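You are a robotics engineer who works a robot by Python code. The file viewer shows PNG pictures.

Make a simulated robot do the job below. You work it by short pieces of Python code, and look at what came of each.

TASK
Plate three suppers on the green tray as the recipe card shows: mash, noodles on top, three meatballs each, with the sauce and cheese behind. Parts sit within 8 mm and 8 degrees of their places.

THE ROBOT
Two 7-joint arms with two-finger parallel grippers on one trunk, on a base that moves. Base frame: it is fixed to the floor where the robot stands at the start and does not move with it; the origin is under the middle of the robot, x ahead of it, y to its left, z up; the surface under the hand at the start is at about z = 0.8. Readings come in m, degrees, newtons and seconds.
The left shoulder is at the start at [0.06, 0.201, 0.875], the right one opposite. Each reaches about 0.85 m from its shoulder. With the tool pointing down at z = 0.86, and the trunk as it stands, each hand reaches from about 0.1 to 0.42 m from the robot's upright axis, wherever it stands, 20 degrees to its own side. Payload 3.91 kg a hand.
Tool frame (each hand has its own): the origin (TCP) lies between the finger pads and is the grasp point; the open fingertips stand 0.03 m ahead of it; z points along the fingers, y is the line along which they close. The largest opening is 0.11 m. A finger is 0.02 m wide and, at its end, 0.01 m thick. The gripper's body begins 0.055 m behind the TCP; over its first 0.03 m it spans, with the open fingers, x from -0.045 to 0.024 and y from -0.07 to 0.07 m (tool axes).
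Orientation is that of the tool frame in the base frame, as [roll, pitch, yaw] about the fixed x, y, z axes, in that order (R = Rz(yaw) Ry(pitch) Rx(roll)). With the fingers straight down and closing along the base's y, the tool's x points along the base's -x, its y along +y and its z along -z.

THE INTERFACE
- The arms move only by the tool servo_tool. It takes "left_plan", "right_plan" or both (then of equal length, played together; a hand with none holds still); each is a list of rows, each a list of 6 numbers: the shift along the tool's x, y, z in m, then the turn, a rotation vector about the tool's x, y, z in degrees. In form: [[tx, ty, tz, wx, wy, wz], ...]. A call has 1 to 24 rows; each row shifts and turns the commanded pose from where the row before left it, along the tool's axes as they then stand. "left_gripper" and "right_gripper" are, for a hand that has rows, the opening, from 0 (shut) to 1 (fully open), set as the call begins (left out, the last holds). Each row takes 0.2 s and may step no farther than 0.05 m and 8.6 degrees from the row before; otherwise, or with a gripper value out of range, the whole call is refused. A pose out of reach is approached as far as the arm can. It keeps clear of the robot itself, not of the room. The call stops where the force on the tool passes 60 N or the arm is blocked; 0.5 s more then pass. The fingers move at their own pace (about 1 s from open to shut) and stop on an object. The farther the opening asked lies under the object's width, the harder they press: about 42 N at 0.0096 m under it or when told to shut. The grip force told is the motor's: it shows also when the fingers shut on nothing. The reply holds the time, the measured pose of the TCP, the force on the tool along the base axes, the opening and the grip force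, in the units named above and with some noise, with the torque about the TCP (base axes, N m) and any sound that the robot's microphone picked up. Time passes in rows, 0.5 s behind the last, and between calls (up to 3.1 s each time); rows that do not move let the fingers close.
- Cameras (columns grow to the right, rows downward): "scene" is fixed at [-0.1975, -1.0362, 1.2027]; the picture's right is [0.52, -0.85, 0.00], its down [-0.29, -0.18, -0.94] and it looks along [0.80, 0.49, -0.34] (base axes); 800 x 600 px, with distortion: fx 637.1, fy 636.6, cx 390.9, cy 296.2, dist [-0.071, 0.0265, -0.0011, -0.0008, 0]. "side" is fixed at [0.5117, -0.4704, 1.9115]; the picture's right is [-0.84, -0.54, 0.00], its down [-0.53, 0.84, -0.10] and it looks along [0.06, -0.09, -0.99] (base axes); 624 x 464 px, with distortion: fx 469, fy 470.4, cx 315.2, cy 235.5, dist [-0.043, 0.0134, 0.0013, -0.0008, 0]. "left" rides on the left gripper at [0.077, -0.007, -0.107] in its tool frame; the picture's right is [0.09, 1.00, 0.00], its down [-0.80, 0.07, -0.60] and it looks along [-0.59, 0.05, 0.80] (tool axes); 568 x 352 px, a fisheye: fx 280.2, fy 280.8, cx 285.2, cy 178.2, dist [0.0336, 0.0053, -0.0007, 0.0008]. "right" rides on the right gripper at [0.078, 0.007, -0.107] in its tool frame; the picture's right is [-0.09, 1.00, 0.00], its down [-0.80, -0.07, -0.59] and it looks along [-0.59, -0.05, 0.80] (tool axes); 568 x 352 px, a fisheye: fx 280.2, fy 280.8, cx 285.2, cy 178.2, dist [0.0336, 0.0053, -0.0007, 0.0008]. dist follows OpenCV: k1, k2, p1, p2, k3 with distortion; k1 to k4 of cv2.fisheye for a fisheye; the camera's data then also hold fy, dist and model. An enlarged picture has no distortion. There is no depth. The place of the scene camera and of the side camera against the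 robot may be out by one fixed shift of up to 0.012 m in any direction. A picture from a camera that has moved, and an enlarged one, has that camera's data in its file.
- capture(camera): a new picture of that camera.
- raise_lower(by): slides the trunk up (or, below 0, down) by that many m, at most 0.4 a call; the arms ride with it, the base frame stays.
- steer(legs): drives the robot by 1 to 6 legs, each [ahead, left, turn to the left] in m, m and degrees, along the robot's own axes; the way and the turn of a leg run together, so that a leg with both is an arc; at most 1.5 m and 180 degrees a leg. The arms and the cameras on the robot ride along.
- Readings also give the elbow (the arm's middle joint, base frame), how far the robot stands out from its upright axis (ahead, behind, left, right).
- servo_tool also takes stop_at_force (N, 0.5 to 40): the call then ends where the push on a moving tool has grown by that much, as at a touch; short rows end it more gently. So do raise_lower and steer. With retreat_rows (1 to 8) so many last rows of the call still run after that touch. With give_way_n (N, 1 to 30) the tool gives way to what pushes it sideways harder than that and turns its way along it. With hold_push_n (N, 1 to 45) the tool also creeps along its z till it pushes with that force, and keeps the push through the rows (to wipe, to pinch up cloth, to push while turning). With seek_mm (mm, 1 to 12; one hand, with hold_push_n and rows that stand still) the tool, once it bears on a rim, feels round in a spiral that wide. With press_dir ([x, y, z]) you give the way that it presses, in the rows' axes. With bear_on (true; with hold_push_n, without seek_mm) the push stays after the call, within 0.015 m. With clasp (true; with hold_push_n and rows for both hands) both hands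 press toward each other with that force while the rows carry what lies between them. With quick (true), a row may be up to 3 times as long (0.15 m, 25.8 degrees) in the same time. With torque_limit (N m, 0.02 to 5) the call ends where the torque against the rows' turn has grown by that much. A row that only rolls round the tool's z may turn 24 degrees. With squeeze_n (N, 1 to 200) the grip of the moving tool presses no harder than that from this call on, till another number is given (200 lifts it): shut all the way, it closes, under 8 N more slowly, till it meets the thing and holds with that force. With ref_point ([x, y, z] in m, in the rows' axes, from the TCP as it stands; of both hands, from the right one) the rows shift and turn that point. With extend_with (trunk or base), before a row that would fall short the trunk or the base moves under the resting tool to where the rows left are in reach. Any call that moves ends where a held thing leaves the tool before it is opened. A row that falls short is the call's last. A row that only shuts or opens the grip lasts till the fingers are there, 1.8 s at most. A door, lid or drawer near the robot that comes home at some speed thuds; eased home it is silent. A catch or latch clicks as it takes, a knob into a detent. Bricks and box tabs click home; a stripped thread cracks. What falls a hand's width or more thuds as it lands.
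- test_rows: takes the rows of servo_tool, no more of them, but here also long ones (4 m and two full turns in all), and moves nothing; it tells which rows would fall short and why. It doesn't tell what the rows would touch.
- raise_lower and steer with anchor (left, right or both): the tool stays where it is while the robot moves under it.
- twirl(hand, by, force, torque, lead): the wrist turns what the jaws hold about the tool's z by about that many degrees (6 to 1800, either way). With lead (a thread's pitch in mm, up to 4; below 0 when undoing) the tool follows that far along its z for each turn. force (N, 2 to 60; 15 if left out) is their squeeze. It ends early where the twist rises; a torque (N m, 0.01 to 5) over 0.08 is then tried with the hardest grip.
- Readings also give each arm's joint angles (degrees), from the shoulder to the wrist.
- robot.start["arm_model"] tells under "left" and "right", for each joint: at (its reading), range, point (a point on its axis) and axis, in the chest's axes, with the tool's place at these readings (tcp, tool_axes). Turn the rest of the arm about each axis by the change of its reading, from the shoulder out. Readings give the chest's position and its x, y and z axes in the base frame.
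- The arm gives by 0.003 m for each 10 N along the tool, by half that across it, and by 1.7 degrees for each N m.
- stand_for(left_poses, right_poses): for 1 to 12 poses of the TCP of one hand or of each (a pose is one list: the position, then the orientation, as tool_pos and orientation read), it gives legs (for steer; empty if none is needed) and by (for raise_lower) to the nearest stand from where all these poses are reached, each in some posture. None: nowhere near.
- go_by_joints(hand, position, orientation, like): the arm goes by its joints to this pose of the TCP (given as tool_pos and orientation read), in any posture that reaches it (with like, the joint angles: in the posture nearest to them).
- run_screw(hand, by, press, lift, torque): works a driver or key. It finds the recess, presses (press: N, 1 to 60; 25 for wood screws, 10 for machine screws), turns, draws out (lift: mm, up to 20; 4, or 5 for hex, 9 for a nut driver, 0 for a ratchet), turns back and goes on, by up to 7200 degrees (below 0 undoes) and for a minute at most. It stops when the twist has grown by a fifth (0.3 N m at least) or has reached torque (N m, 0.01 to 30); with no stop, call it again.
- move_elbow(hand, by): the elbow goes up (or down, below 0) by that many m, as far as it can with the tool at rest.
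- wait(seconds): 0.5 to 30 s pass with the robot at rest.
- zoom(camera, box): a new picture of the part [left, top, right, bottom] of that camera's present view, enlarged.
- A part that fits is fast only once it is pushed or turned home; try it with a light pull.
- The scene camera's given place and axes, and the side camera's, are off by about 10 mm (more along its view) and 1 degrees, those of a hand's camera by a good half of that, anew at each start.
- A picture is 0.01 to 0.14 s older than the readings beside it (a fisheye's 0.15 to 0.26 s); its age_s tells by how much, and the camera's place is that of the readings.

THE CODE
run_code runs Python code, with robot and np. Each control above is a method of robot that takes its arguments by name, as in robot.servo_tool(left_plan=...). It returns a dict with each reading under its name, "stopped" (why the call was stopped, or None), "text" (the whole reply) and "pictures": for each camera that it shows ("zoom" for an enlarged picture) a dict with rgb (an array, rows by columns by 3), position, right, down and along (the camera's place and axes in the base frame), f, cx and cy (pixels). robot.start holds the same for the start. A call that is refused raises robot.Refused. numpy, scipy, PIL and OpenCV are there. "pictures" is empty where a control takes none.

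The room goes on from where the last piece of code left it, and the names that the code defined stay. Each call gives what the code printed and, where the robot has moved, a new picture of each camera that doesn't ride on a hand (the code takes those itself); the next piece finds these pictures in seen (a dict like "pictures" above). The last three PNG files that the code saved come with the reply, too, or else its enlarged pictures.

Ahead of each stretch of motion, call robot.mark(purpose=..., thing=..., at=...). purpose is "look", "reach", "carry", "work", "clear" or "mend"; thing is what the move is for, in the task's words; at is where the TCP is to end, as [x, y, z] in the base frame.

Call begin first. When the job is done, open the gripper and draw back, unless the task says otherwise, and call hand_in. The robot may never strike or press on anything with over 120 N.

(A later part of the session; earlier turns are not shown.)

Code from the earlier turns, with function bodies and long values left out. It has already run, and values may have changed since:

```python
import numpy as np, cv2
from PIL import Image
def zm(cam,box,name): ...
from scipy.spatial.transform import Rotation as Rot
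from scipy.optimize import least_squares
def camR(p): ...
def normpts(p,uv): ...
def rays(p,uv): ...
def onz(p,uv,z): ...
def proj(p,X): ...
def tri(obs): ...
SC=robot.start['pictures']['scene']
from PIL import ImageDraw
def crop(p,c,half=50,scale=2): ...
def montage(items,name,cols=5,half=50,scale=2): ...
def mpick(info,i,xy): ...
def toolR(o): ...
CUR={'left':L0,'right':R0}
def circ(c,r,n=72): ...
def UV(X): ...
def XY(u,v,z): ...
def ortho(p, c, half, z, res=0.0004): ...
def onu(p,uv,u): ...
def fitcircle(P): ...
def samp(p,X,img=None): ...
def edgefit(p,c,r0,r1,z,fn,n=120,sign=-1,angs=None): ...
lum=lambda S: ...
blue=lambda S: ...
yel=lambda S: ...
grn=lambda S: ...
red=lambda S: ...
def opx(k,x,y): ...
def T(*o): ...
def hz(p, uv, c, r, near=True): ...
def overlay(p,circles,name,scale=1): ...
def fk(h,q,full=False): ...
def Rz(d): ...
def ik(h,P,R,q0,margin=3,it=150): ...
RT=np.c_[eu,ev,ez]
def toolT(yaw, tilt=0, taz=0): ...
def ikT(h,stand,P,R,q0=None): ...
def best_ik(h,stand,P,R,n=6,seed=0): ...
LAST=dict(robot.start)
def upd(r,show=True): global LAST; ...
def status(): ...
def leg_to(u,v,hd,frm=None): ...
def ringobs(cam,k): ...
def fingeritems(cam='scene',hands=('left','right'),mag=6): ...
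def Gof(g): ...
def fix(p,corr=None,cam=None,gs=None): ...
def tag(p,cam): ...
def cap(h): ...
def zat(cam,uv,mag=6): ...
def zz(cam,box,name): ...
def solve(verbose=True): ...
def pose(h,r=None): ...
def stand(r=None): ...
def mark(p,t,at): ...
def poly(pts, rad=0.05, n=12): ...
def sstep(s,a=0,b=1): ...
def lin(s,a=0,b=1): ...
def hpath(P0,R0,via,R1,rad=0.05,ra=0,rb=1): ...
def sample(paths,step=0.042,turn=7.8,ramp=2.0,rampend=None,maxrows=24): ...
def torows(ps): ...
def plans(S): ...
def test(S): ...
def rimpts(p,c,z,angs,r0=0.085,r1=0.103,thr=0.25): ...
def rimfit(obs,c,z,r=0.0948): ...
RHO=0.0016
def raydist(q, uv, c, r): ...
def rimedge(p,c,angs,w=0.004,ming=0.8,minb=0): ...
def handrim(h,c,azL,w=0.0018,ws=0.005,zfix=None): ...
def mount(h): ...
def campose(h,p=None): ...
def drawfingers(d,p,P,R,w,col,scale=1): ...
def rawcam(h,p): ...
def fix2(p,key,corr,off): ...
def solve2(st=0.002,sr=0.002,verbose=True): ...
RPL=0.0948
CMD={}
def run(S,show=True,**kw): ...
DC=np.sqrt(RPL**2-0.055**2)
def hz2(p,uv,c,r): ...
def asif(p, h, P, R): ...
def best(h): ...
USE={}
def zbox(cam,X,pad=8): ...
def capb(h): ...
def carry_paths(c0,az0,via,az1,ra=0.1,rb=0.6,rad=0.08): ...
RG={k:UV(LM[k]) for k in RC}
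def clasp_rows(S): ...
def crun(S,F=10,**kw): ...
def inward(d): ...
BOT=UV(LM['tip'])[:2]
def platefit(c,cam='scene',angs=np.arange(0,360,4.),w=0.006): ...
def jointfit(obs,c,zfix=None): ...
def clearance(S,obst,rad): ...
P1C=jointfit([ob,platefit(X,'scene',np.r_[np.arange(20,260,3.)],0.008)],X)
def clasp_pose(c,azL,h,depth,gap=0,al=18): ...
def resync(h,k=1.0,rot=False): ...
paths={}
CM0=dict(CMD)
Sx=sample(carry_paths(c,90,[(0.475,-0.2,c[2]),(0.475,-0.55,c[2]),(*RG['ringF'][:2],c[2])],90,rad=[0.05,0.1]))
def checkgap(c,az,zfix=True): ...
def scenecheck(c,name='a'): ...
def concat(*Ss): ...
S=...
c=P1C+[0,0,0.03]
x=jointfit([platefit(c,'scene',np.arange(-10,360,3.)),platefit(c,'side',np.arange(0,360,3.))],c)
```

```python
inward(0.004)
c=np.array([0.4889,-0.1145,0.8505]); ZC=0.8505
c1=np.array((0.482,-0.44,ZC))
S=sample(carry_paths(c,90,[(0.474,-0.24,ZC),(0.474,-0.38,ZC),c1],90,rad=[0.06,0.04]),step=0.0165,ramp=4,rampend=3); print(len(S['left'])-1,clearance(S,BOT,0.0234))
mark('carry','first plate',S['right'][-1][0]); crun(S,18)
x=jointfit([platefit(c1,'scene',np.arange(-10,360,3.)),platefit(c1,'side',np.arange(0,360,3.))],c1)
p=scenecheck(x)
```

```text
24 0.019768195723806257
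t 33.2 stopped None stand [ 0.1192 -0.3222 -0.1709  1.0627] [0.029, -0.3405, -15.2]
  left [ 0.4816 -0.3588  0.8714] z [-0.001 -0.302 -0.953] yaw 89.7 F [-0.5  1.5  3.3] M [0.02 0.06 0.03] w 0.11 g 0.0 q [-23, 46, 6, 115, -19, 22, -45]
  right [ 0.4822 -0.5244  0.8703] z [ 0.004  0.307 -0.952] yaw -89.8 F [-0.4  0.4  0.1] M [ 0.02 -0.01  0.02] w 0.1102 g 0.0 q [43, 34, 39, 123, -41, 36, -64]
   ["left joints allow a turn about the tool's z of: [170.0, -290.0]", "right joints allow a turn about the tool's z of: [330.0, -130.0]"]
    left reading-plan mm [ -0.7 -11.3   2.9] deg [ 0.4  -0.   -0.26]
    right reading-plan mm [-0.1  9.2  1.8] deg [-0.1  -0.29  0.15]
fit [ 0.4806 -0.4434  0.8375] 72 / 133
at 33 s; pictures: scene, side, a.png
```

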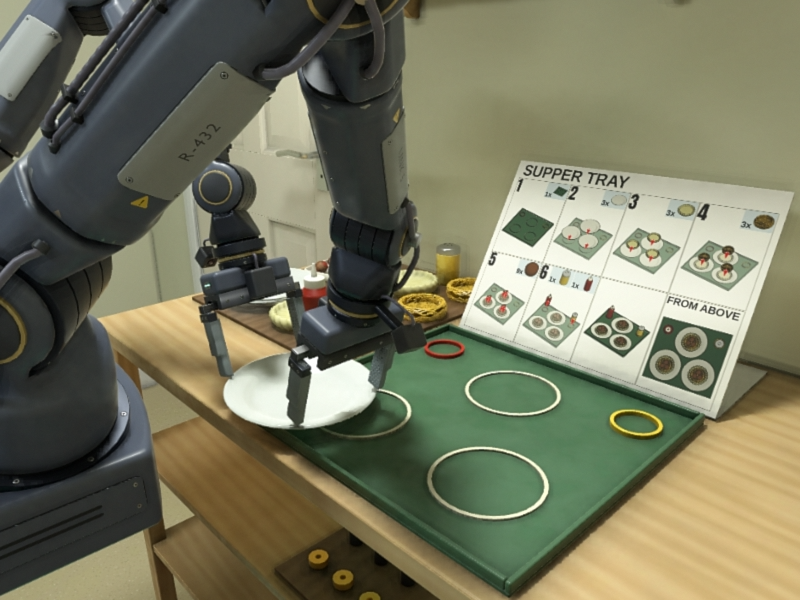

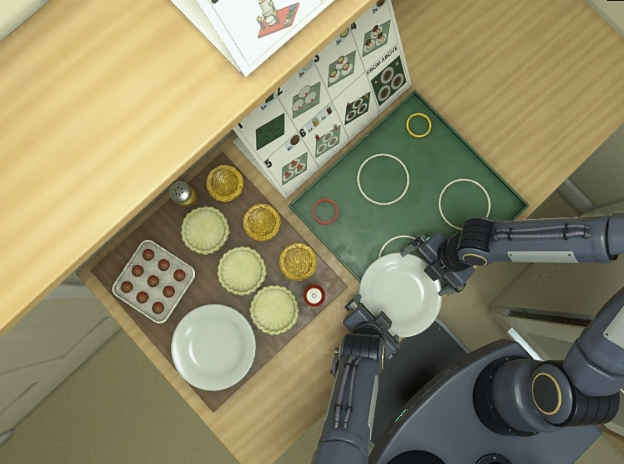

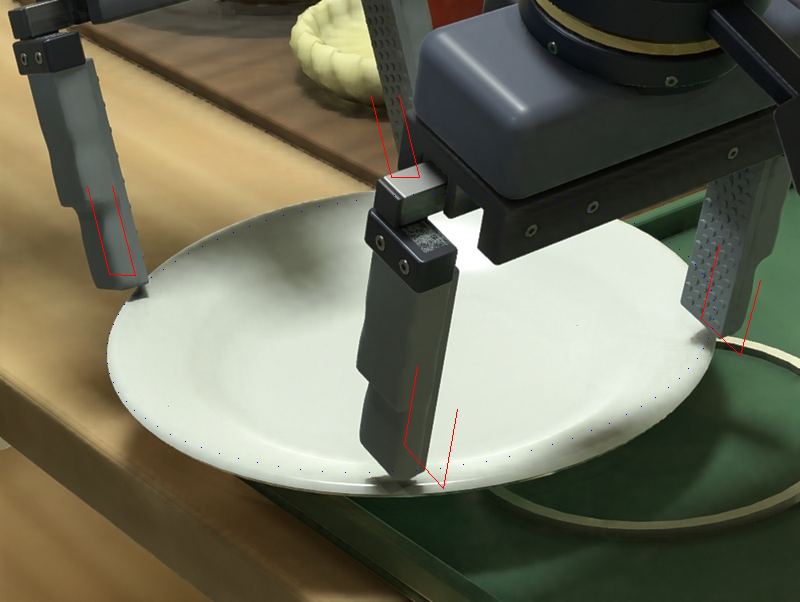

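```python
print(LAST['text'][-700:])
def simpath(S,h,stand_,q=None,every=1):
    q=LAST[h+'_joint angles'] if q is None else q; out=[]
    for P,R in S[h][::every]:
        q,e,pts=ikT(h,stand_,P,R,q); out.append(np.r_[q,e*1000])
    return np.array(out)
for zc in(1.06,0.96):
  print('trunk',zc)
  for nm,c,az in[('now',(0.481,-0.443,0.835),105),('F',(0.7006,-0.6067,0.835),105),('stack',(0.6817,-0.056,0.83),74),('corner',(0.5,-0.12,0.86),80),('front',(0.474,-0.3,0.86),90),('NL',(0.525,-0.507,0.83),90),('NR',(0.525,-0.707,0.83),90)]:
    o=[]
    for h in('left','right'):
        P,R=clasp_pose(np.array(c),az,h,0.01,0,30); q,e,pts=ikT(h,(*stand()[:3],zc),P,R,LAST[h+'_joint angles']); o.append(f'{h} {q.round()} {e*1000:.0f}')
    print(' ',nm,*o)
ims=[]
for h in('left','right'):
    cap(h); ims.append(robot.zoom(camera=h,box=[150,70,420,250])['pictures']['zoom']['rgb'])
Image.fromarray(np.hstack(ims)).save('hr.png')
```

```text
1.3166]
right_tool_pos: [0.3307, -0.631, 0.8703]
right_orientation: [-179.7, 17.9, -104.7]
right_ft_force: [-0.3, 0.5, 0.1]
right_torque: [0.02, -0.02, 0.02]
right_width: 0.1102
right_finger_force: 0.0
right_joint angles: [42.6, 34.1, 38.6, 123.0, -41.2, 35.7, -64.3]
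right_elbow: [0.1108, -0.7951, 1.2827]
left joints allow a turn about the tool's z of: [170.0, -290.0]
right joints allow a turn about the tool's z of: [330.0, -130.0]
trunk travel left (down, up): [-0.507, 0.083]
robot x, y, heading: [0.029, -0.3405, -15.2]
stands out: [0.437, 0.287, 0.293, 0.498]
chest position: [0.0321, -0.342, 1.0627]
chest axes: [[0.9654, -0.2607, -0.0016], [0.2608, 0.9654, 0.0007], [0.0013, -0.0011, 1.0]]
trunk 1.06
  now left [-19.  47.   6. 128. -15.  -5. -39.] 0 right [ 53.  48.  47. 110. -36.  49. -91.] 0
  F left [-23.  75.  11.  62. -11.  33. -42.] 0 right [  33.   77.   43.   22.  -36.   96. -121.] 0
  stack left [  33.   69.   26.   38.  -19.   86. -122.] 0 right [-13.  75.  29.  71. -43.  32. -21.] 0
  corner left [  51.   37.   31.  103.  -14.   54. -113.] 0 right [-20.  52.  17. 114. -48.  10.  -5.] 0
  front left [ 28.  36.  29. 126. -17.  23. -79.] 0 right [ 28.  43.  38. 126. -41.  23. -50.] 0
  NL left [-12.  57.  16. 105. -16.  16. -53.] 0 right [ 61.  47.  46. 105. -32.  48. -91.] 0
  NR left [-37.  75.  14.  73. -13.  26. -38.] 0 right [  72.   53.   47.   74.  -29.   73. -117.] 0
trunk 0.96
  now left [-19.  29.  13. 127.  -9.  14. -38.] 0 right [ 55.  36.  57. 109. -24.  60. -92.] 0
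  F left [-27.  66.  12.  61. -10.  43. -39.] 0 right [  29.   69.   45.   21.  -34.  105. -117.] 0
  stack left [  29.   60.   26.   38.  -15.   95. -118.] 0 right [-15.  65.  33.  70. -39.  43. -21.] 0
  corner left [  46.   23.   29.  101.   -4.   66. -115.] 0 right [-12.  41.  34. 112. -38.  28. -11.] 0
  front left [ 26.  18.  33. 123.   0.  40. -85.] 0 right [ 35.  29.  55. 123. -23.  39. -57.] 0
  NL left [-14.  44.  21. 104. -12.  29. -51.] 0 right [ 64.  34.  55. 105. -21.  58. -92.] 0
  NR left [-39.  65.  15.  73. -11.  37. -36.] 0 right [  73.   43.   51.   74.  -23.   82. -115.] 0
at 33 s; pictures: hr.png
```

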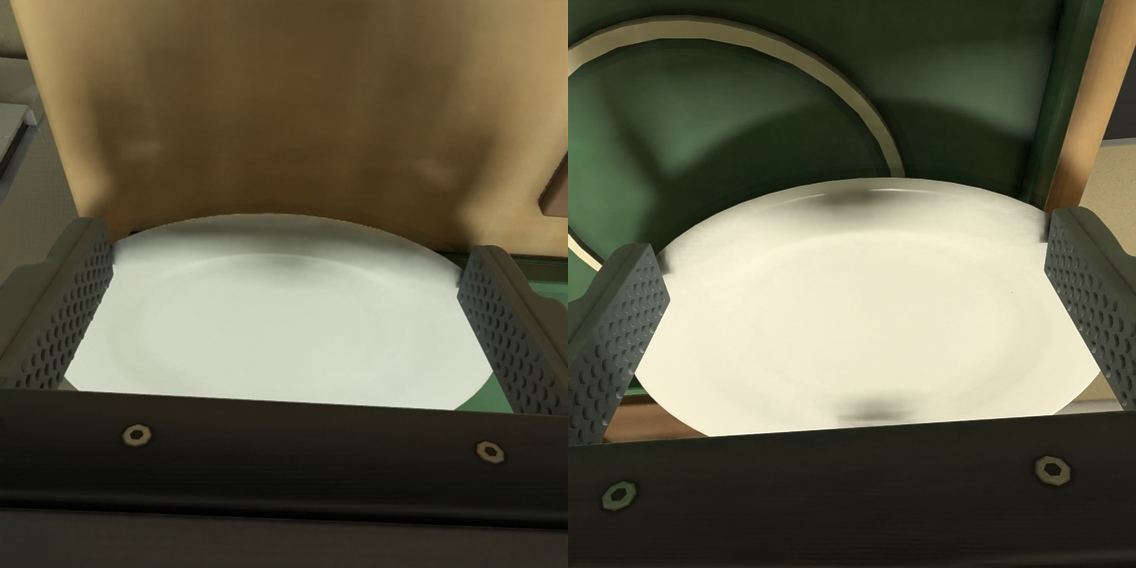

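```python
for h in('left','right'): resync(h)
CMD['left']=(CMD['left'][0]-[0,0,0.001],CMD['left'][1])
paths={h:hpath(*CMD[h],[CMD[h][0]+[0,s*0.004,0.012],CMD[h][0]+[0,s*0.025,0.022]],CMD[h][1],rad=0.01) for h,s in(('left',1),('right',-1))}
S=sample(paths,step=0.014,ramp=1,rampend=1)
mark('mend','first plate',S['right'][-1][0]); run(S)
upd(robot.raise_lower(by=-0.12,anchor='both'))
def tiltfit(obs,c,t0=(0,0)):
    def res(x):
        A=Rot.from_rotvec([x[3],x[4],0]).as_matrix(); Ab=RT@A@RT.T; out=[]
        for p,uv in obs:
            if not len(uv): continue
            q=fix(p); cb=RT@x[:3]; q['position']=cb+Ab.T@(q['position']-cb)
            q['right'],q['down'],q['along']=camR(q)@Ab
            out.append(raydist(q,uv,x[:3],RPL-RHO)-RHO)
        return np.concatenate(out)
    f=least_squares(res,np.r_[c,t0],loss='cauchy',f_scale=0.0004,x_scale=[0.001]*3+[0.01]*2); print('tiltfit',f.x[:3].round(4),np.degrees(f.x[3:]).round(1),(np.abs(f.fun)<0.0005).sum(),'/',len(f.fun)); return f.x,f.fun
c=np.array([0.4806,-0.4434,0.835])
obs=[platefit(c,'scene',np.arange(0,360,2.),0.02),platefit(c,'side',np.arange(0,360,2.),0.008)]
xt,e=tiltfit(obs,c); k=0; ims=[]
for p,uv in obs:
    im=Image.fromarray(p['rgb']); d=ImageDraw.Draw(im)
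    for u,v in uv: d.ellipse([u-1.5,v-1.5,u+1.5,v+1.5],fill='red' if abs(e[k])<0.0005 else 'blue'); k+=1
    im.save(p['cam']+'z.png')
```

```text
t 35.0 stopped None stand [ 0.1193 -0.3222 -0.1764  1.0626] [0.029, -0.3405, -15.2]
  left [ 0.4806 -0.3321  0.8904] z [ 0.    -0.304 -0.953] yaw 89.7 F [-0.5  0.5  0.3] M [-0.02  0.01  0.  ] w 0.11 g 0.0 q [-19, 40, 8, 118, -18, 24, -48]
  right [ 0.4823 -0.5464  0.8902] z [ 0.002  0.307 -0.952] yaw -89.8 F [-0.1 -0.3  0.1] M [-0.    0.01  0.01] w 0.1102 g 0.1 q [49, 30, 43, 122, -36, 40, -72]
   ["left joints allow a turn about the tool's z of: [160.0, -290.0]", "right joints allow a turn about the tool's z of: [330.0, -130.0]"]
    left reading-plan mm [-0.7  1.9 -1.6] deg [ 0.3  -0.1  -0.23]
    right reading-plan mm [-0.2  0.9 -1.6] deg [-0.1  -0.19  0.18]
t 37.5 stopped None stand [ 0.1184 -0.3213 -0.1764  0.9426] [0.029, -0.3405, -15.2]
  left [ 0.4805 -0.3311  0.891 ] z [ 0.    -0.304 -0.953] yaw 89.7 F [ 0.4  0.1 -0.6] M [0.01 0.04 0.  ] w 0.11 g 0.0 q [-20, 25, 15, 112, -12, 46, -48]
  right [ 0.4829 -0.5462  0.8911] z [ 0.004  0.307 -0.952] yaw -89.8 F [-0.2  0.1  0. ] M [-0.01  0.02  0.02] w 0.1102 g 0.0 q [57, 13, 58, 116, -16, 58, -82]
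tiltfit [ 0.4806 -0.4455  0.8342] [5.7 1. ] 294 / 323
at 37 s; pictures: scene, side, scenez.png, sidez.png
```

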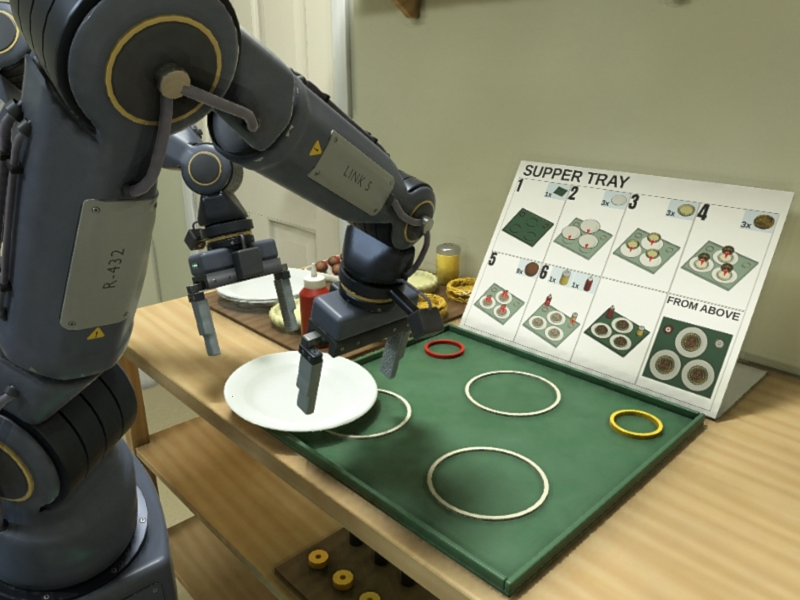

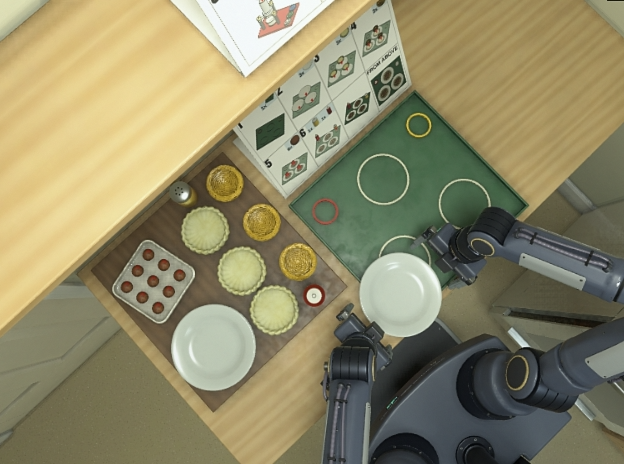

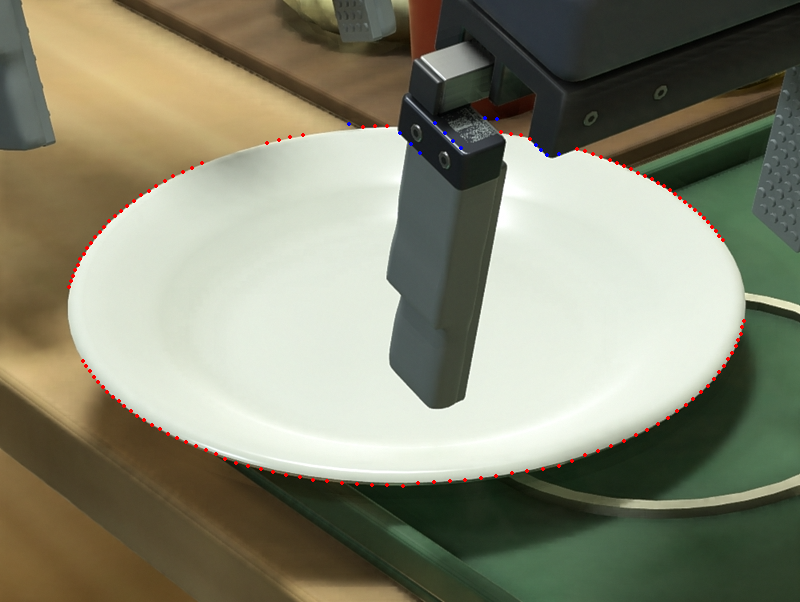

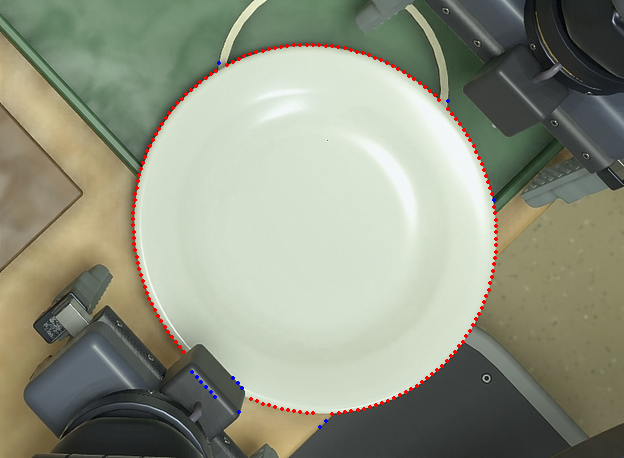

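```python
for h in('left','right'): resync(h,0.7)
AZ=102; AL=25
def cside(h,c,dz): return np.array([c[0],c[1],c[2]+(dz if h=='left' else -dz)])
paths={}
for h in('left','right'):
    ch=cside(h,xt[:3],0.0078)
    P0,R0=CMD[h]; P1,R1=clasp_pose(ch,AZ,h,0.0102,0.004,AL); up=P1-R1[:,2]*0.03; P2,_=clasp_pose(ch,AZ,h,0.0102,0.0,AL)
    print(h,P0,up,P1)
    paths[h]=hpath(P0,R0,[up,P1],R1,rad=[(0.02,0.012)],rb=0.5)
S=sample(paths,step=0.012,turn=5,ramp=1,rampend=3); test(S)
mark('mend','first plate',S['right'][-1][0]); run(S)
c=xt[:3]
p=scenecheck(c)
ims=[]
for h in('left','right'):
    capb(h); q=zbox(h,np.array([RT@(CMD[h][0]+CMD[h][1]@[x_,y_,0.025]) for x_ in(-0.03,0.02) for y_ in(-0.07,0.07)]),4); im=Image.fromarray(q['rgb']); d=ImageDraw.Draw(im)
    A=Rot.from_rotvec([xt[3],xt[4],0]).as_matrix()
    for x,y in proj(fix(q),(circ((0,0,0),RPL,180)@A.T+c)@RT.T): d.point([x,y],fill='red')
    ims.append(np.array(im))
USE.clear(); Image.fromarray(np.hstack(ims)).save('hr.png')
```

```text
left [ 0.4806 -0.3324  0.8914] [ 0.4576 -0.3371  0.8819] [ 0.4602 -0.3495  0.8547]
right [ 0.483  -0.5458  0.8919] [ 0.5037 -0.554   0.8663] [ 0.5011 -0.5416  0.8391]
8 rows: every row is in reach
t 39.5 stopped None stand [ 0.1187 -0.3215 -0.1764  0.9426] [0.029, -0.3405, -15.2]
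  left [ 0.4605 -0.3488  0.8545] z [ 0.087 -0.409 -0.909] yaw 101.7 F [-0.6  0.4 -0.2] M [-0.02  0.03  0.04] w 0.11 g 0.1 q [-22, 26, 12, 122, -11, 26, -37]
  right [ 0.501  -0.54    0.8372] z [-0.087  0.415 -0.906] yaw -77.7 F [-0.2  0.5 -0.4] M [ 0.02 -0.03  0.02] w 0.1102 g 0.0 q [54, 29, 54, 112, -23, 58, -90]
   ["left joints allow a turn about the tool's z of: [180.0, -280.0]", "right joints allow a turn about the tool's z of: [290.0, -120.0]"]
    left reading-plan mm [ 0.3  0.7 -0.2] deg [ 0.31 -0.03 -0.22]
    right reading-plan mm [-0.1  1.6 -1.9] deg [ 0.14 -0.16  0.26]
at 39 s; pictures: scene, side, a.png, hr.png
```

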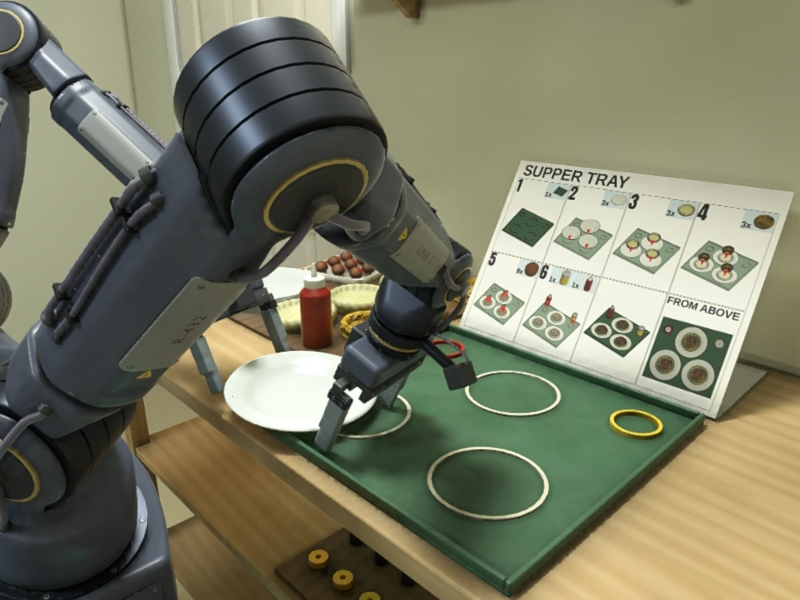

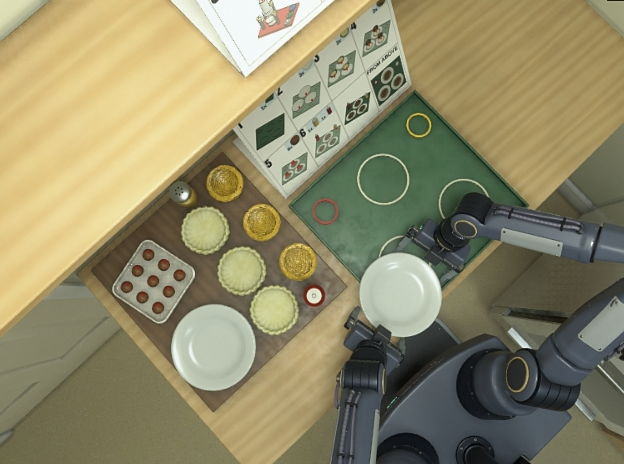

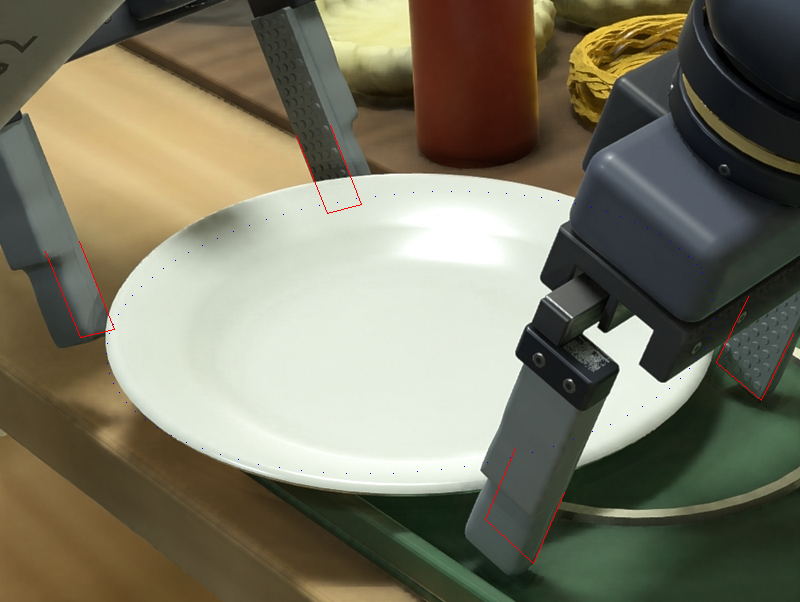

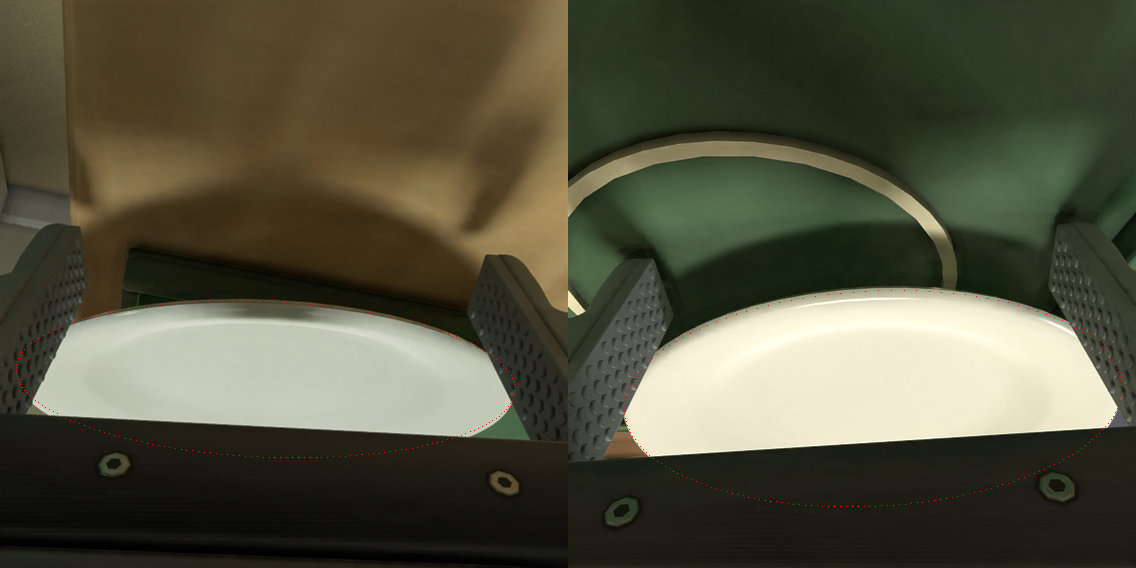

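```python
def axis():
    a=CMD['right'][0]-CMD['left'][0]; a[2]=0; return a/np.linalg.norm(a)
def squeeze_S(dl,dr=None,n=3,still=0):
    a=axis(); dr=dl if dr is None else dr; w=np.r_[sstep(np.linspace(0,1,n+1)),np.ones(still)]
    return {'left':[(CMD['left'][0]+a*dl*t,CMD['left'][1]) for t in w],'right':[(CMD['right'][0]-a*dr*t,CMD['right'][1]) for t in w]}
mark('mend','first plate',CMD['right'][0])
run(squeeze_S(0.0062,0.0056,n=3,still=3))
```

```text
t 40.7 stopped None stand [ 0.1187 -0.3215 -0.1764  0.9427] [0.029, -0.3405, -15.2]
  left [ 0.4608 -0.3553  0.853 ] z [ 0.087 -0.409 -0.909] yaw 101.7 F [-0.7 -0.5  0.1] M [-0.02 -0.03  0.02] w 0.11 g 0.1 q [-23, 27, 12, 121, -11, 26, -36]
  right [ 0.4984 -0.536   0.8376] z [-0.085  0.414 -0.906] yaw -77.9 F [-0.1  0.1  0.9] M [ 0.02  0.04 -0.01] w 0.1102 g 0.2 q [53, 29, 54, 112, -23, 57, -90]
   ["left joints allow a turn about the tool's z of: [180.0, -280.0]", "right joints allow a turn about the tool's z of: [290.0, -120.0]"]
    left reading-plan mm [-0.7  0.2 -1.7] deg [ 0.31 -0.03 -0.22]
    right reading-plan mm [-1.5  0.1 -1.5] deg [ 0.04 -0.18  0.06]
at 41 s; pictures: scene, side
```

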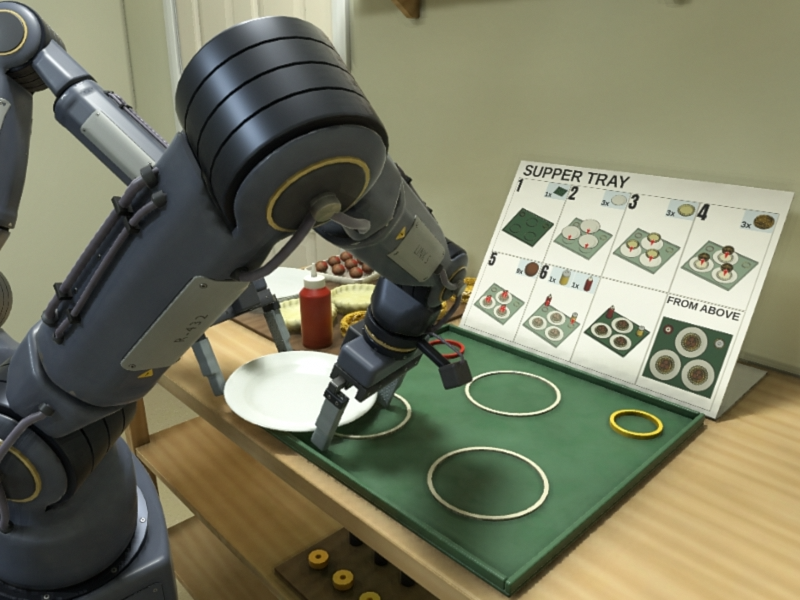

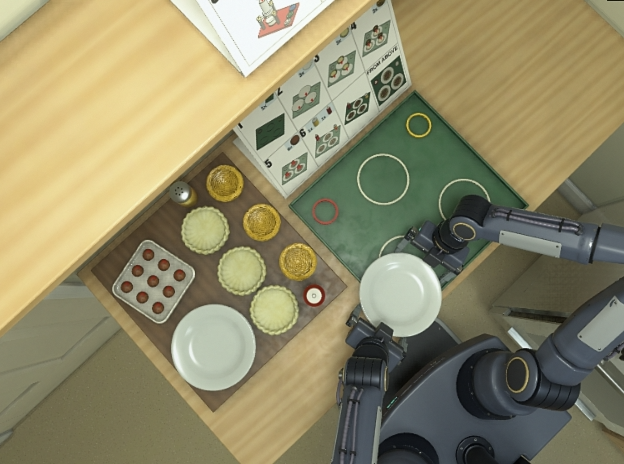

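```python
def contactviews(name='hr',zt=0.02):
    ims=[]
    for h in('left','right'):
        capb(h)
        for sy in(-1,1):
            X=RT@(CMD[h][0]+CMD[h][1]@[-0.01,sy*0.055,zt]); p=zat(h,proj(fix(CUR[h]),X)[0],4); ims.append(cv2.resize(p['rgb'],(400,400)))
    USE.clear(); Image.fromarray(np.vstack([np.hstack(ims[:2]),np.hstack(ims[2:])])).save(name+'.png')
contactviews()
obs=[platefit(c,'scene',np.arange(0,360,2.),0.02),platefit(c,'side',np.arange(0,360,2.),0.008)]
xt2,e=tiltfit(obs,xt[:3],xt[3:])
p=scenecheck(c)
X=RT@(CMD['left'][0]+CMD['left'][1]@[-0.01,-0.055,0.02]); p=zat('scene',proj(fix(SC),X)[0],10); Image.fromarray(p['rgb']).save('b.png')
```

```text
tiltfit [ 0.4806 -0.4455  0.8342] [5.7 1. ] 265 / 291
at 41 s; pictures: hr.png, a.png, b.png
```

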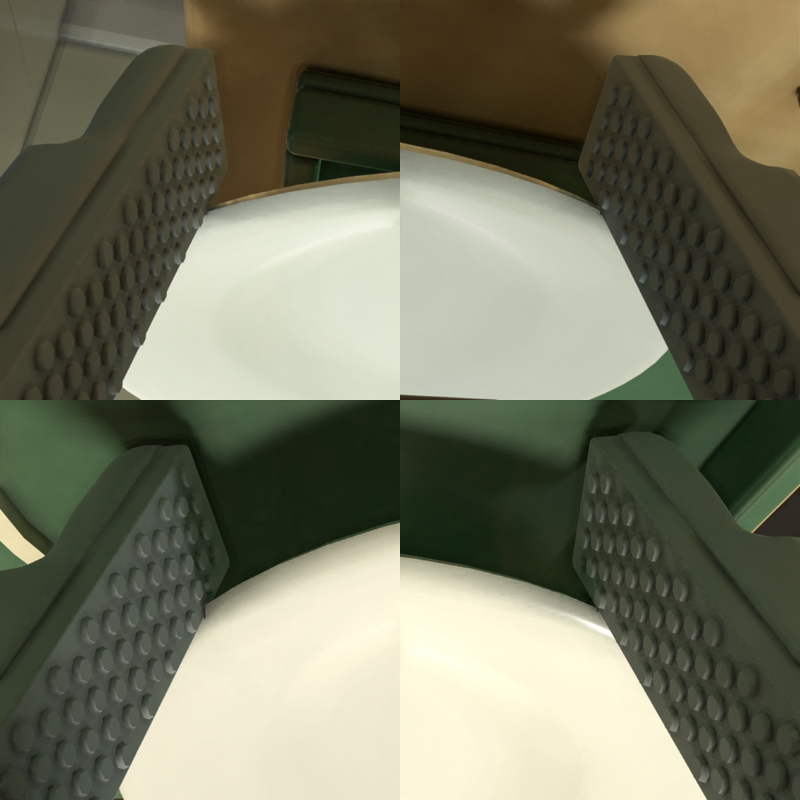

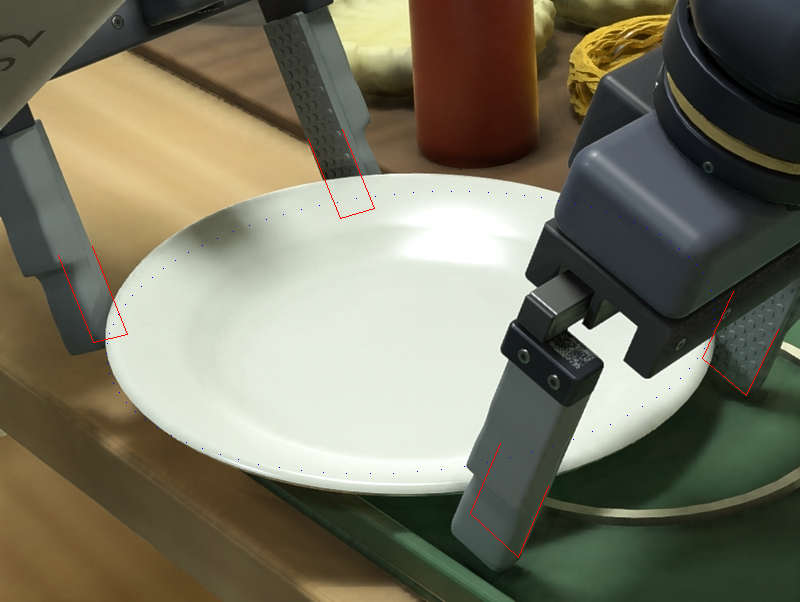

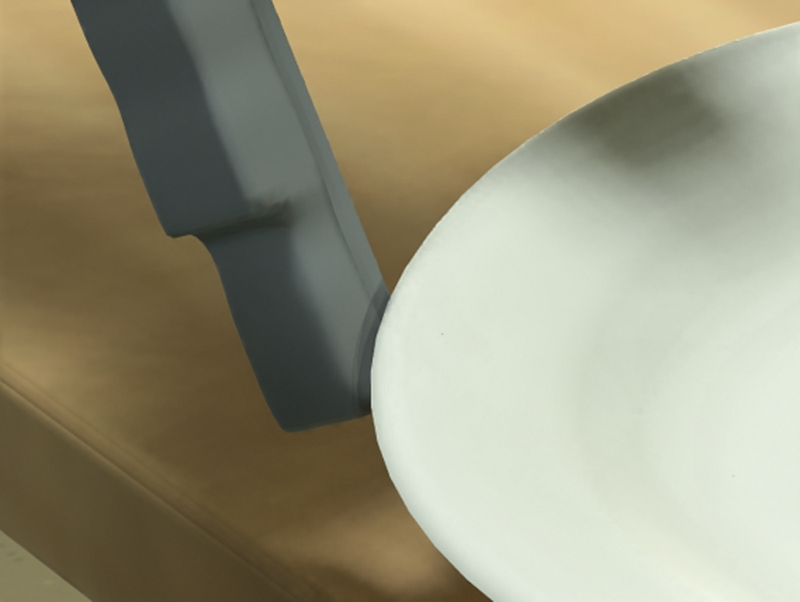

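```python
run(squeeze_S(0.0025,n=2,still=3))
obs=[platefit(c,'scene',np.arange(0,360,2.),0.02),platefit(c,'side',np.arange(0,360,2.),0.008)]
xt2,e=tiltfit(obs,xt[:3],xt[3:])
```

```text
t 41.9 stopped None stand [ 0.1187 -0.3215 -0.1764  0.9426] [0.029, -0.3405, -15.2]
  left [ 0.4605 -0.3557  0.8531] z [ 0.085 -0.404 -0.911] yaw 101.8 F [-1.3  2.1 -0.2] M [ 0.02  0.06 -0.05] w 0.11 g 0.1 q [-24, 27, 12, 121, -11, 26, -36]
  right [ 0.4988 -0.5352  0.8381] z [-0.086  0.412 -0.907] yaw -78.0 F [ 2.3 -2.4 -1.4] M [-0.08  0.02 -0.17] w 0.1102 g 0.1 q [53, 29, 54, 112, -23, 57, -89]
   ["left joints allow a turn about the tool's z of: [180.0, -280.0]", "right joints allow a turn about the tool's z of: [290.0, -120.0]"]
    left reading-plan mm [-1.6  2.3 -1.6] deg [ 0.59  0.12 -0.16]
    right reading-plan mm [-0.5 -1.5 -1. ] deg [-0.08 -0.11 -0.  ]
tiltfit [ 0.4803 -0.4448  0.8343] [5.8 1. ] 256 / 288
at 42 s; pictures: scene, side, 230_zoom.png, 231_zoom.png
```

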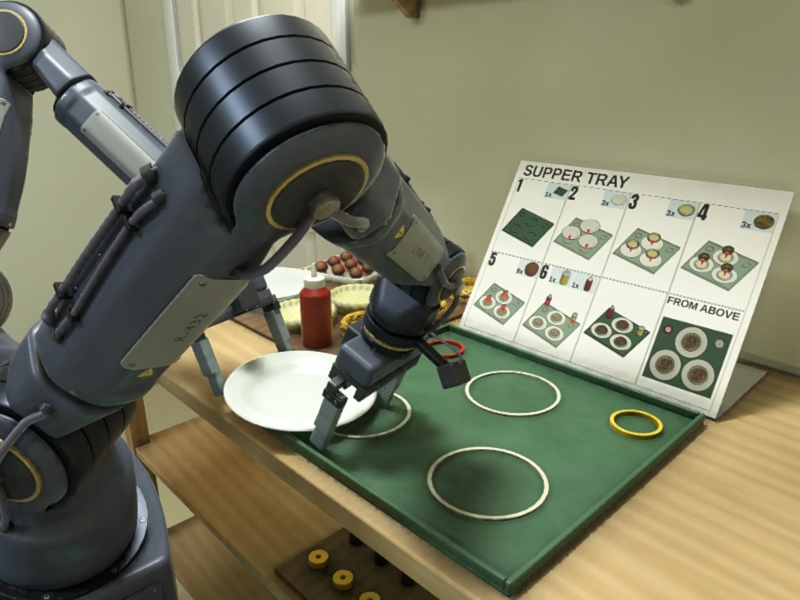

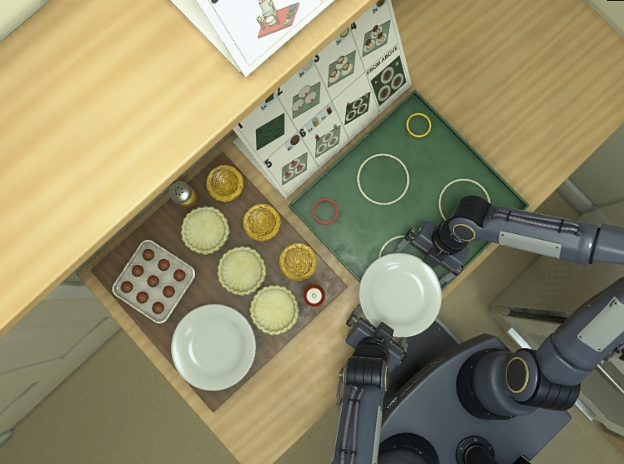

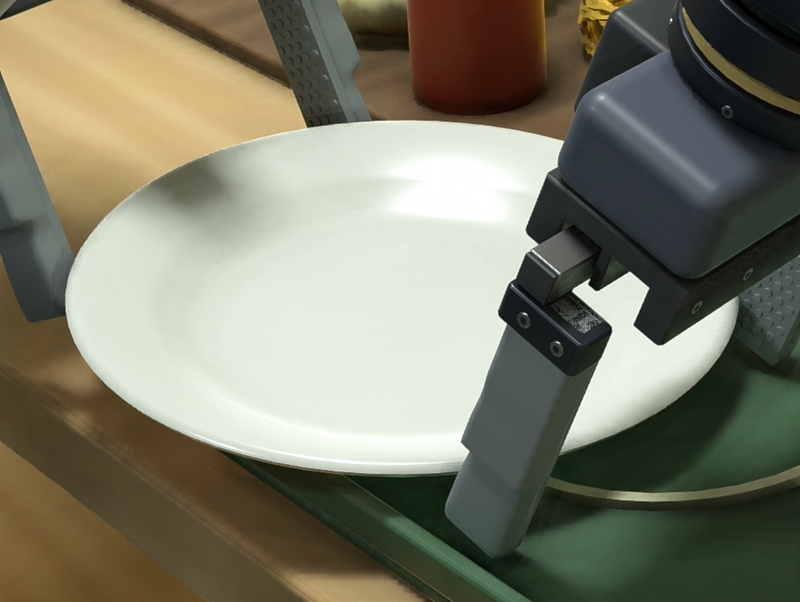

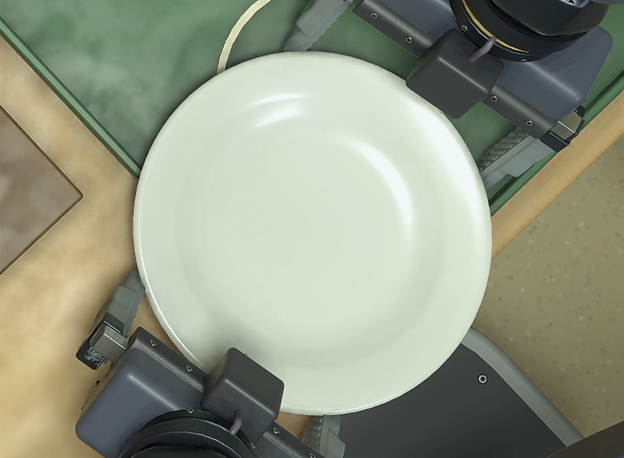

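```python
Sq=squeeze_S(0.003,n=2)
paths={h:hpath(*Sq[h][-1],[Sq[h][-1][0]+[0,0,dz]],Sq[h][-1][1]) for h,dz in(('left',0.006),('right',0.0216))}
S=concat(Sq,sample(paths,step=0.006,ramp=1,rampend=1)); S={h:S[h]+[S[h][-1]]*2 for h in S}
mark('mend','first plate',S['right'][-1][0]); run(S)
def where(c,w=0.012,t0=(0,0),save=False):
    obs=[platefit(c,'scene',np.arange(0,360,2.),w),platefit(c,'side',np.arange(0,360,2.),0.007)]
    x,e=tiltfit(obs,c,t0); Image.fromarray(obs[0][0]['rgb']).save('a.png'); return x
c=np.array([0.4803,-0.445,0.848]); x1=where(c)
upd(robot.wait(seconds=2)); x2=where(x1[:3],0.006)
```

```text
t 43.8 stopped None stand [ 0.1187 -0.3215 -0.1764  0.9426] [0.029, -0.3405, -15.2]
  left [ 0.4609 -0.3559  0.8581] z [ 0.082 -0.398 -0.914] yaw 101.9 F [-2.6 10.  -1.7] M [ 0.1  -0.    0.06] w 0.11 g 0.3 q [-24, 26, 12, 120, -11, 28, -35]
  right [ 0.4987 -0.5365  0.86  ] z [-0.082  0.407 -0.91 ] yaw -78.2 F [  3.2 -10.1  -1.3] M [-0.09 -0.   -0.19] w 0.1102 g 0.3 q [54, 26, 56, 112, -20, 60, -89]
   ["left joints allow a turn about the tool's z of: [180.0, -270.0]", "right joints allow a turn about the tool's z of: [290.0, -130.0]"]
    left reading-plan mm [-1.7  5.  -2.6] deg [ 0.96  0.3  -0.1 ]
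    right reading-plan mm [-0.1 -5.8 -0.7] deg [-0.45 -0.28 -0.24]
tiltfit [ 0.4804 -0.4457  0.8468] [ 0.  -0.3] 262 / 320
t 45.8 stopped None stand [ 0.1187 -0.3215 -0.1764  0.9426] [0.029, -0.3405, -15.2]
  left [ 0.4608 -0.3558  0.858 ] z [ 0.082 -0.398 -0.914] yaw 101.9 F [-4.4 10.6 -1.3] M [0.14 0.01 0.04] w 0.11 g 0.5 q [-24, 26, 12, 120, -11, 28, -35]
  right [ 0.4986 -0.5364  0.8601] z [-0.081  0.405 -0.911] yaw -78.2 F [  2.6 -10.8  -0.6] M [-0.17 -0.03 -0.18] w 0.1102 g 0.0 q [54, 26, 56, 112, -20, 60, -89]
tiltfit [ 0.4803 -0.4457  0.8468] [-0.1 -0.3] 262 / 310
at 46 s; pictures: scene, side, a.png
```

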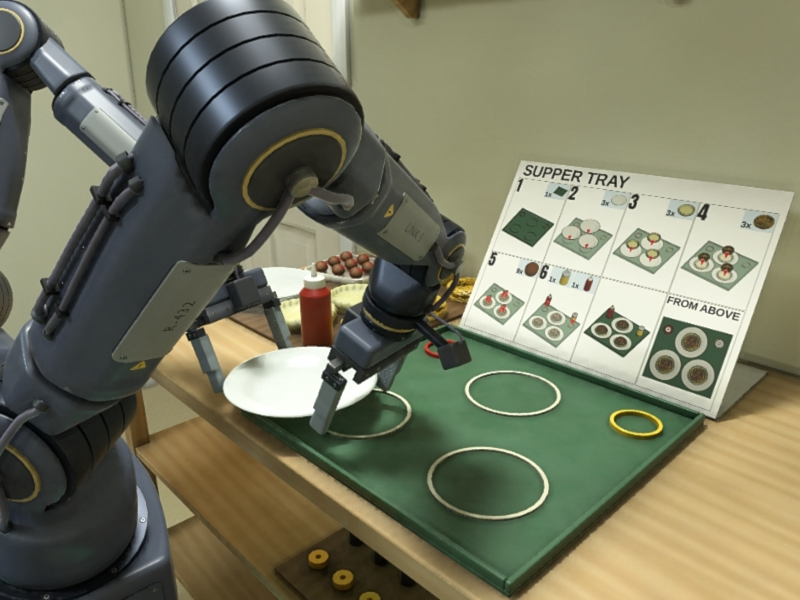

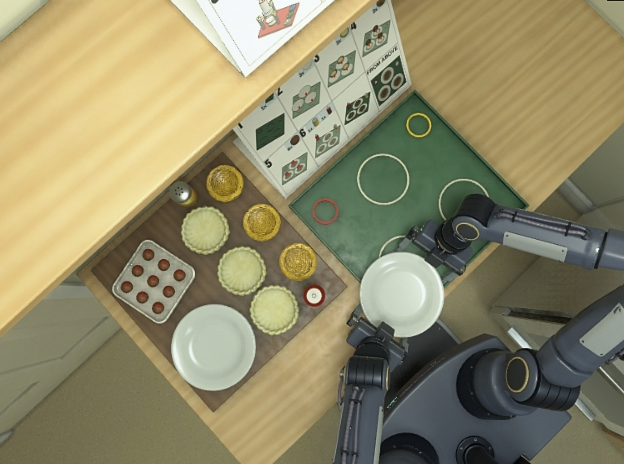

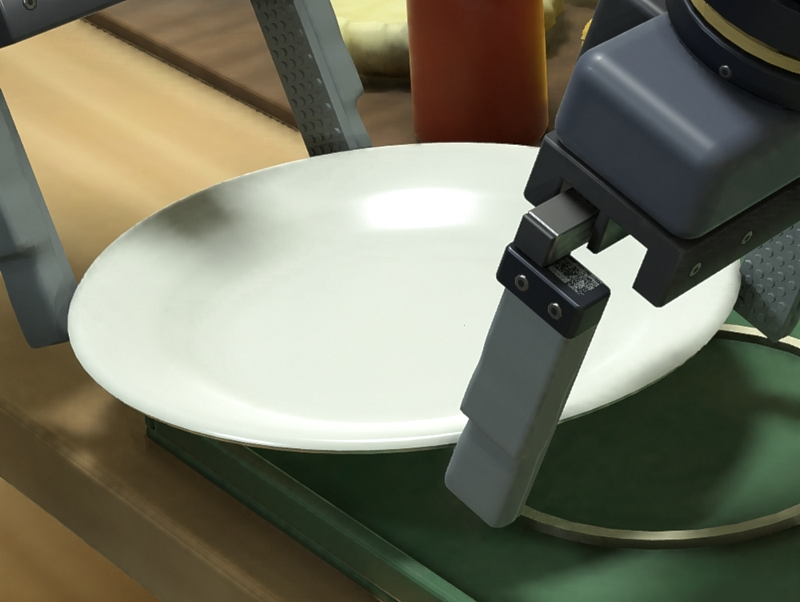

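```python
def boxpts(x0,x1,y0,y1,z0,z1,st=0.008):
    g=np.array(np.meshgrid(*[np.linspace(a,b,max(2,int(abs(b-a)/st)+2)) for a,b in((x0,x1),(y0,y1),(z0,z1))])).reshape(3,-1).T
    m=np.zeros(len(g),bool)
    for k,(a,b) in enumerate(((x0,x1),(y0,y1),(z0,z1))): m|=np.isclose(g[:,k],a)|np.isclose(g[:,k],b)
    return g[m]
def handpts(w=0.11):
    o=[boxpts(-0.045,0.024,-0.07,0.07,-0.085,-0.055),boxpts(-0.045,0.03,-0.062,0.062,-0.112,-0.085),boxpts(0.064,0.108,-0.022,0.022,-0.141,-0.097),boxpts(0.03,0.07,-0.008,0.008,-0.135,-0.12)]
    for s in(1,-1): o+=[boxpts(-0.01,0.01,s*w/2,s*(w/2+0.01),0.005,0.03,0.005),boxpts(-0.011,0.011,s*w/2,s*(w/2+0.016),-0.055,0.005)]
    a=np.linspace(0,2*np.pi,24,endpoint=False)
    for z,r in((-0.12,0.042),(-0.145,0.042),(-0.17,0.055),(-0.205,0.06),(-0.24,0.055)): o.append(np.c_[r*np.cos(a),r*np.sin(a),np.full(24,z)])
    return np.vstack(o)
def dcyl(X,c,r,z1):
    a=np.hypot(X[:,0]-c[0],X[:,1]-c[1])-r; b=X[:,2]-z1
    return np.where((a<0)&(b<0),np.maximum(a,b),np.hypot(np.maximum(a,0),np.maximum(b,0)))
def dbottle(X,c=None,dz=0):
    c=BOT if c is None else c
    return np.minimum.reduce([dcyl(X,c,0.0236,0.903+dz),dcyl(X,c,0.0165,0.921+dz),dcyl(X,c,0.005,0.939+dz)])
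def dcard(X):
    a=np.array([0.822,0.80]); b=np.array([0.962,1.07]); t=np.clip(((X[:,[0,2]]-a)@(b-a))/((b-a)@(b-a)),0,1)
    d=np.linalg.norm(X[:,[0,2]]-(a+t[:,None]*(b-a)),axis=1); dv=np.maximum(0,np.maximum(X[:,1]+0.403,-0.825-X[:,1])); return np.hypot(d,dv)
OBST={'bottle':dbottle,'card':dcard,'wall':lambda X:1.029-X[:,0]}
def clear3(S,w=0.11,extra=None,obst=None):
    H=handpts(w); out={}
    if extra is not None: H=np.vstack([H,extra])
    for k,f in (obst or OBST).items():
        m=[]
        for h in S:
            for (P0,R0),(P1,R1) in zip(S[h][:-1],S[h][1:]):
                for t in(0.5,1): m.append(f(H@(R0*(1-t)+R1*t).T+P0*(1-t)+P1*t).min())
        out[k]=round(float(min(m))*1000)
    return out
c=x2[:3].copy(); ZT=0.8052+0.0226
cF=np.array([*RG['ringF'][:2],ZT+0.011])
S=sample(carry_paths(c,102,[(0.525,-0.585,c[2]),(0.66,-0.603,c[2]),cF],93,ra=0.1,rb=0.9,rad=[0.09,0.04]),step=0.0155,ramp=3,rampend=4)
test(S); print(clear3(S)); print(simpath(S,'left',stand(),every=6).round()); print(simpath(S,'right',stand(),every=6).round())
```

```text
25 rows: every row is in reach
{'bottle': 39, 'card': 56, 'wall': 251}
[[-24.  27.  12. 120. -10.  28. -35.   0.]
 [-31.  36.  11. 109. -12.  29. -29.   0.]
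 [-33.  49.  12.  89. -13.  38. -33.   0.]
 [-28.  61.  15.  65. -13.  52. -43.   0.]
 [-27.  73.  16.  41. -13.  64. -50.   0.]]
[[  53.   27.   56.  111.  -20.   60.  -89.    0.]
 [  58.   29.   55.  103.  -21.   67.  -97.    0.]
 [  58.   35.   51.   88.  -23.   74. -101.    0.]
 [  48.   45.   47.   68.  -27.   81.  -98.    0.]
 [  37.   56.   44.   46.  -31.   90. -100.    0.]]
at 46 s; pictures: scene, side
```

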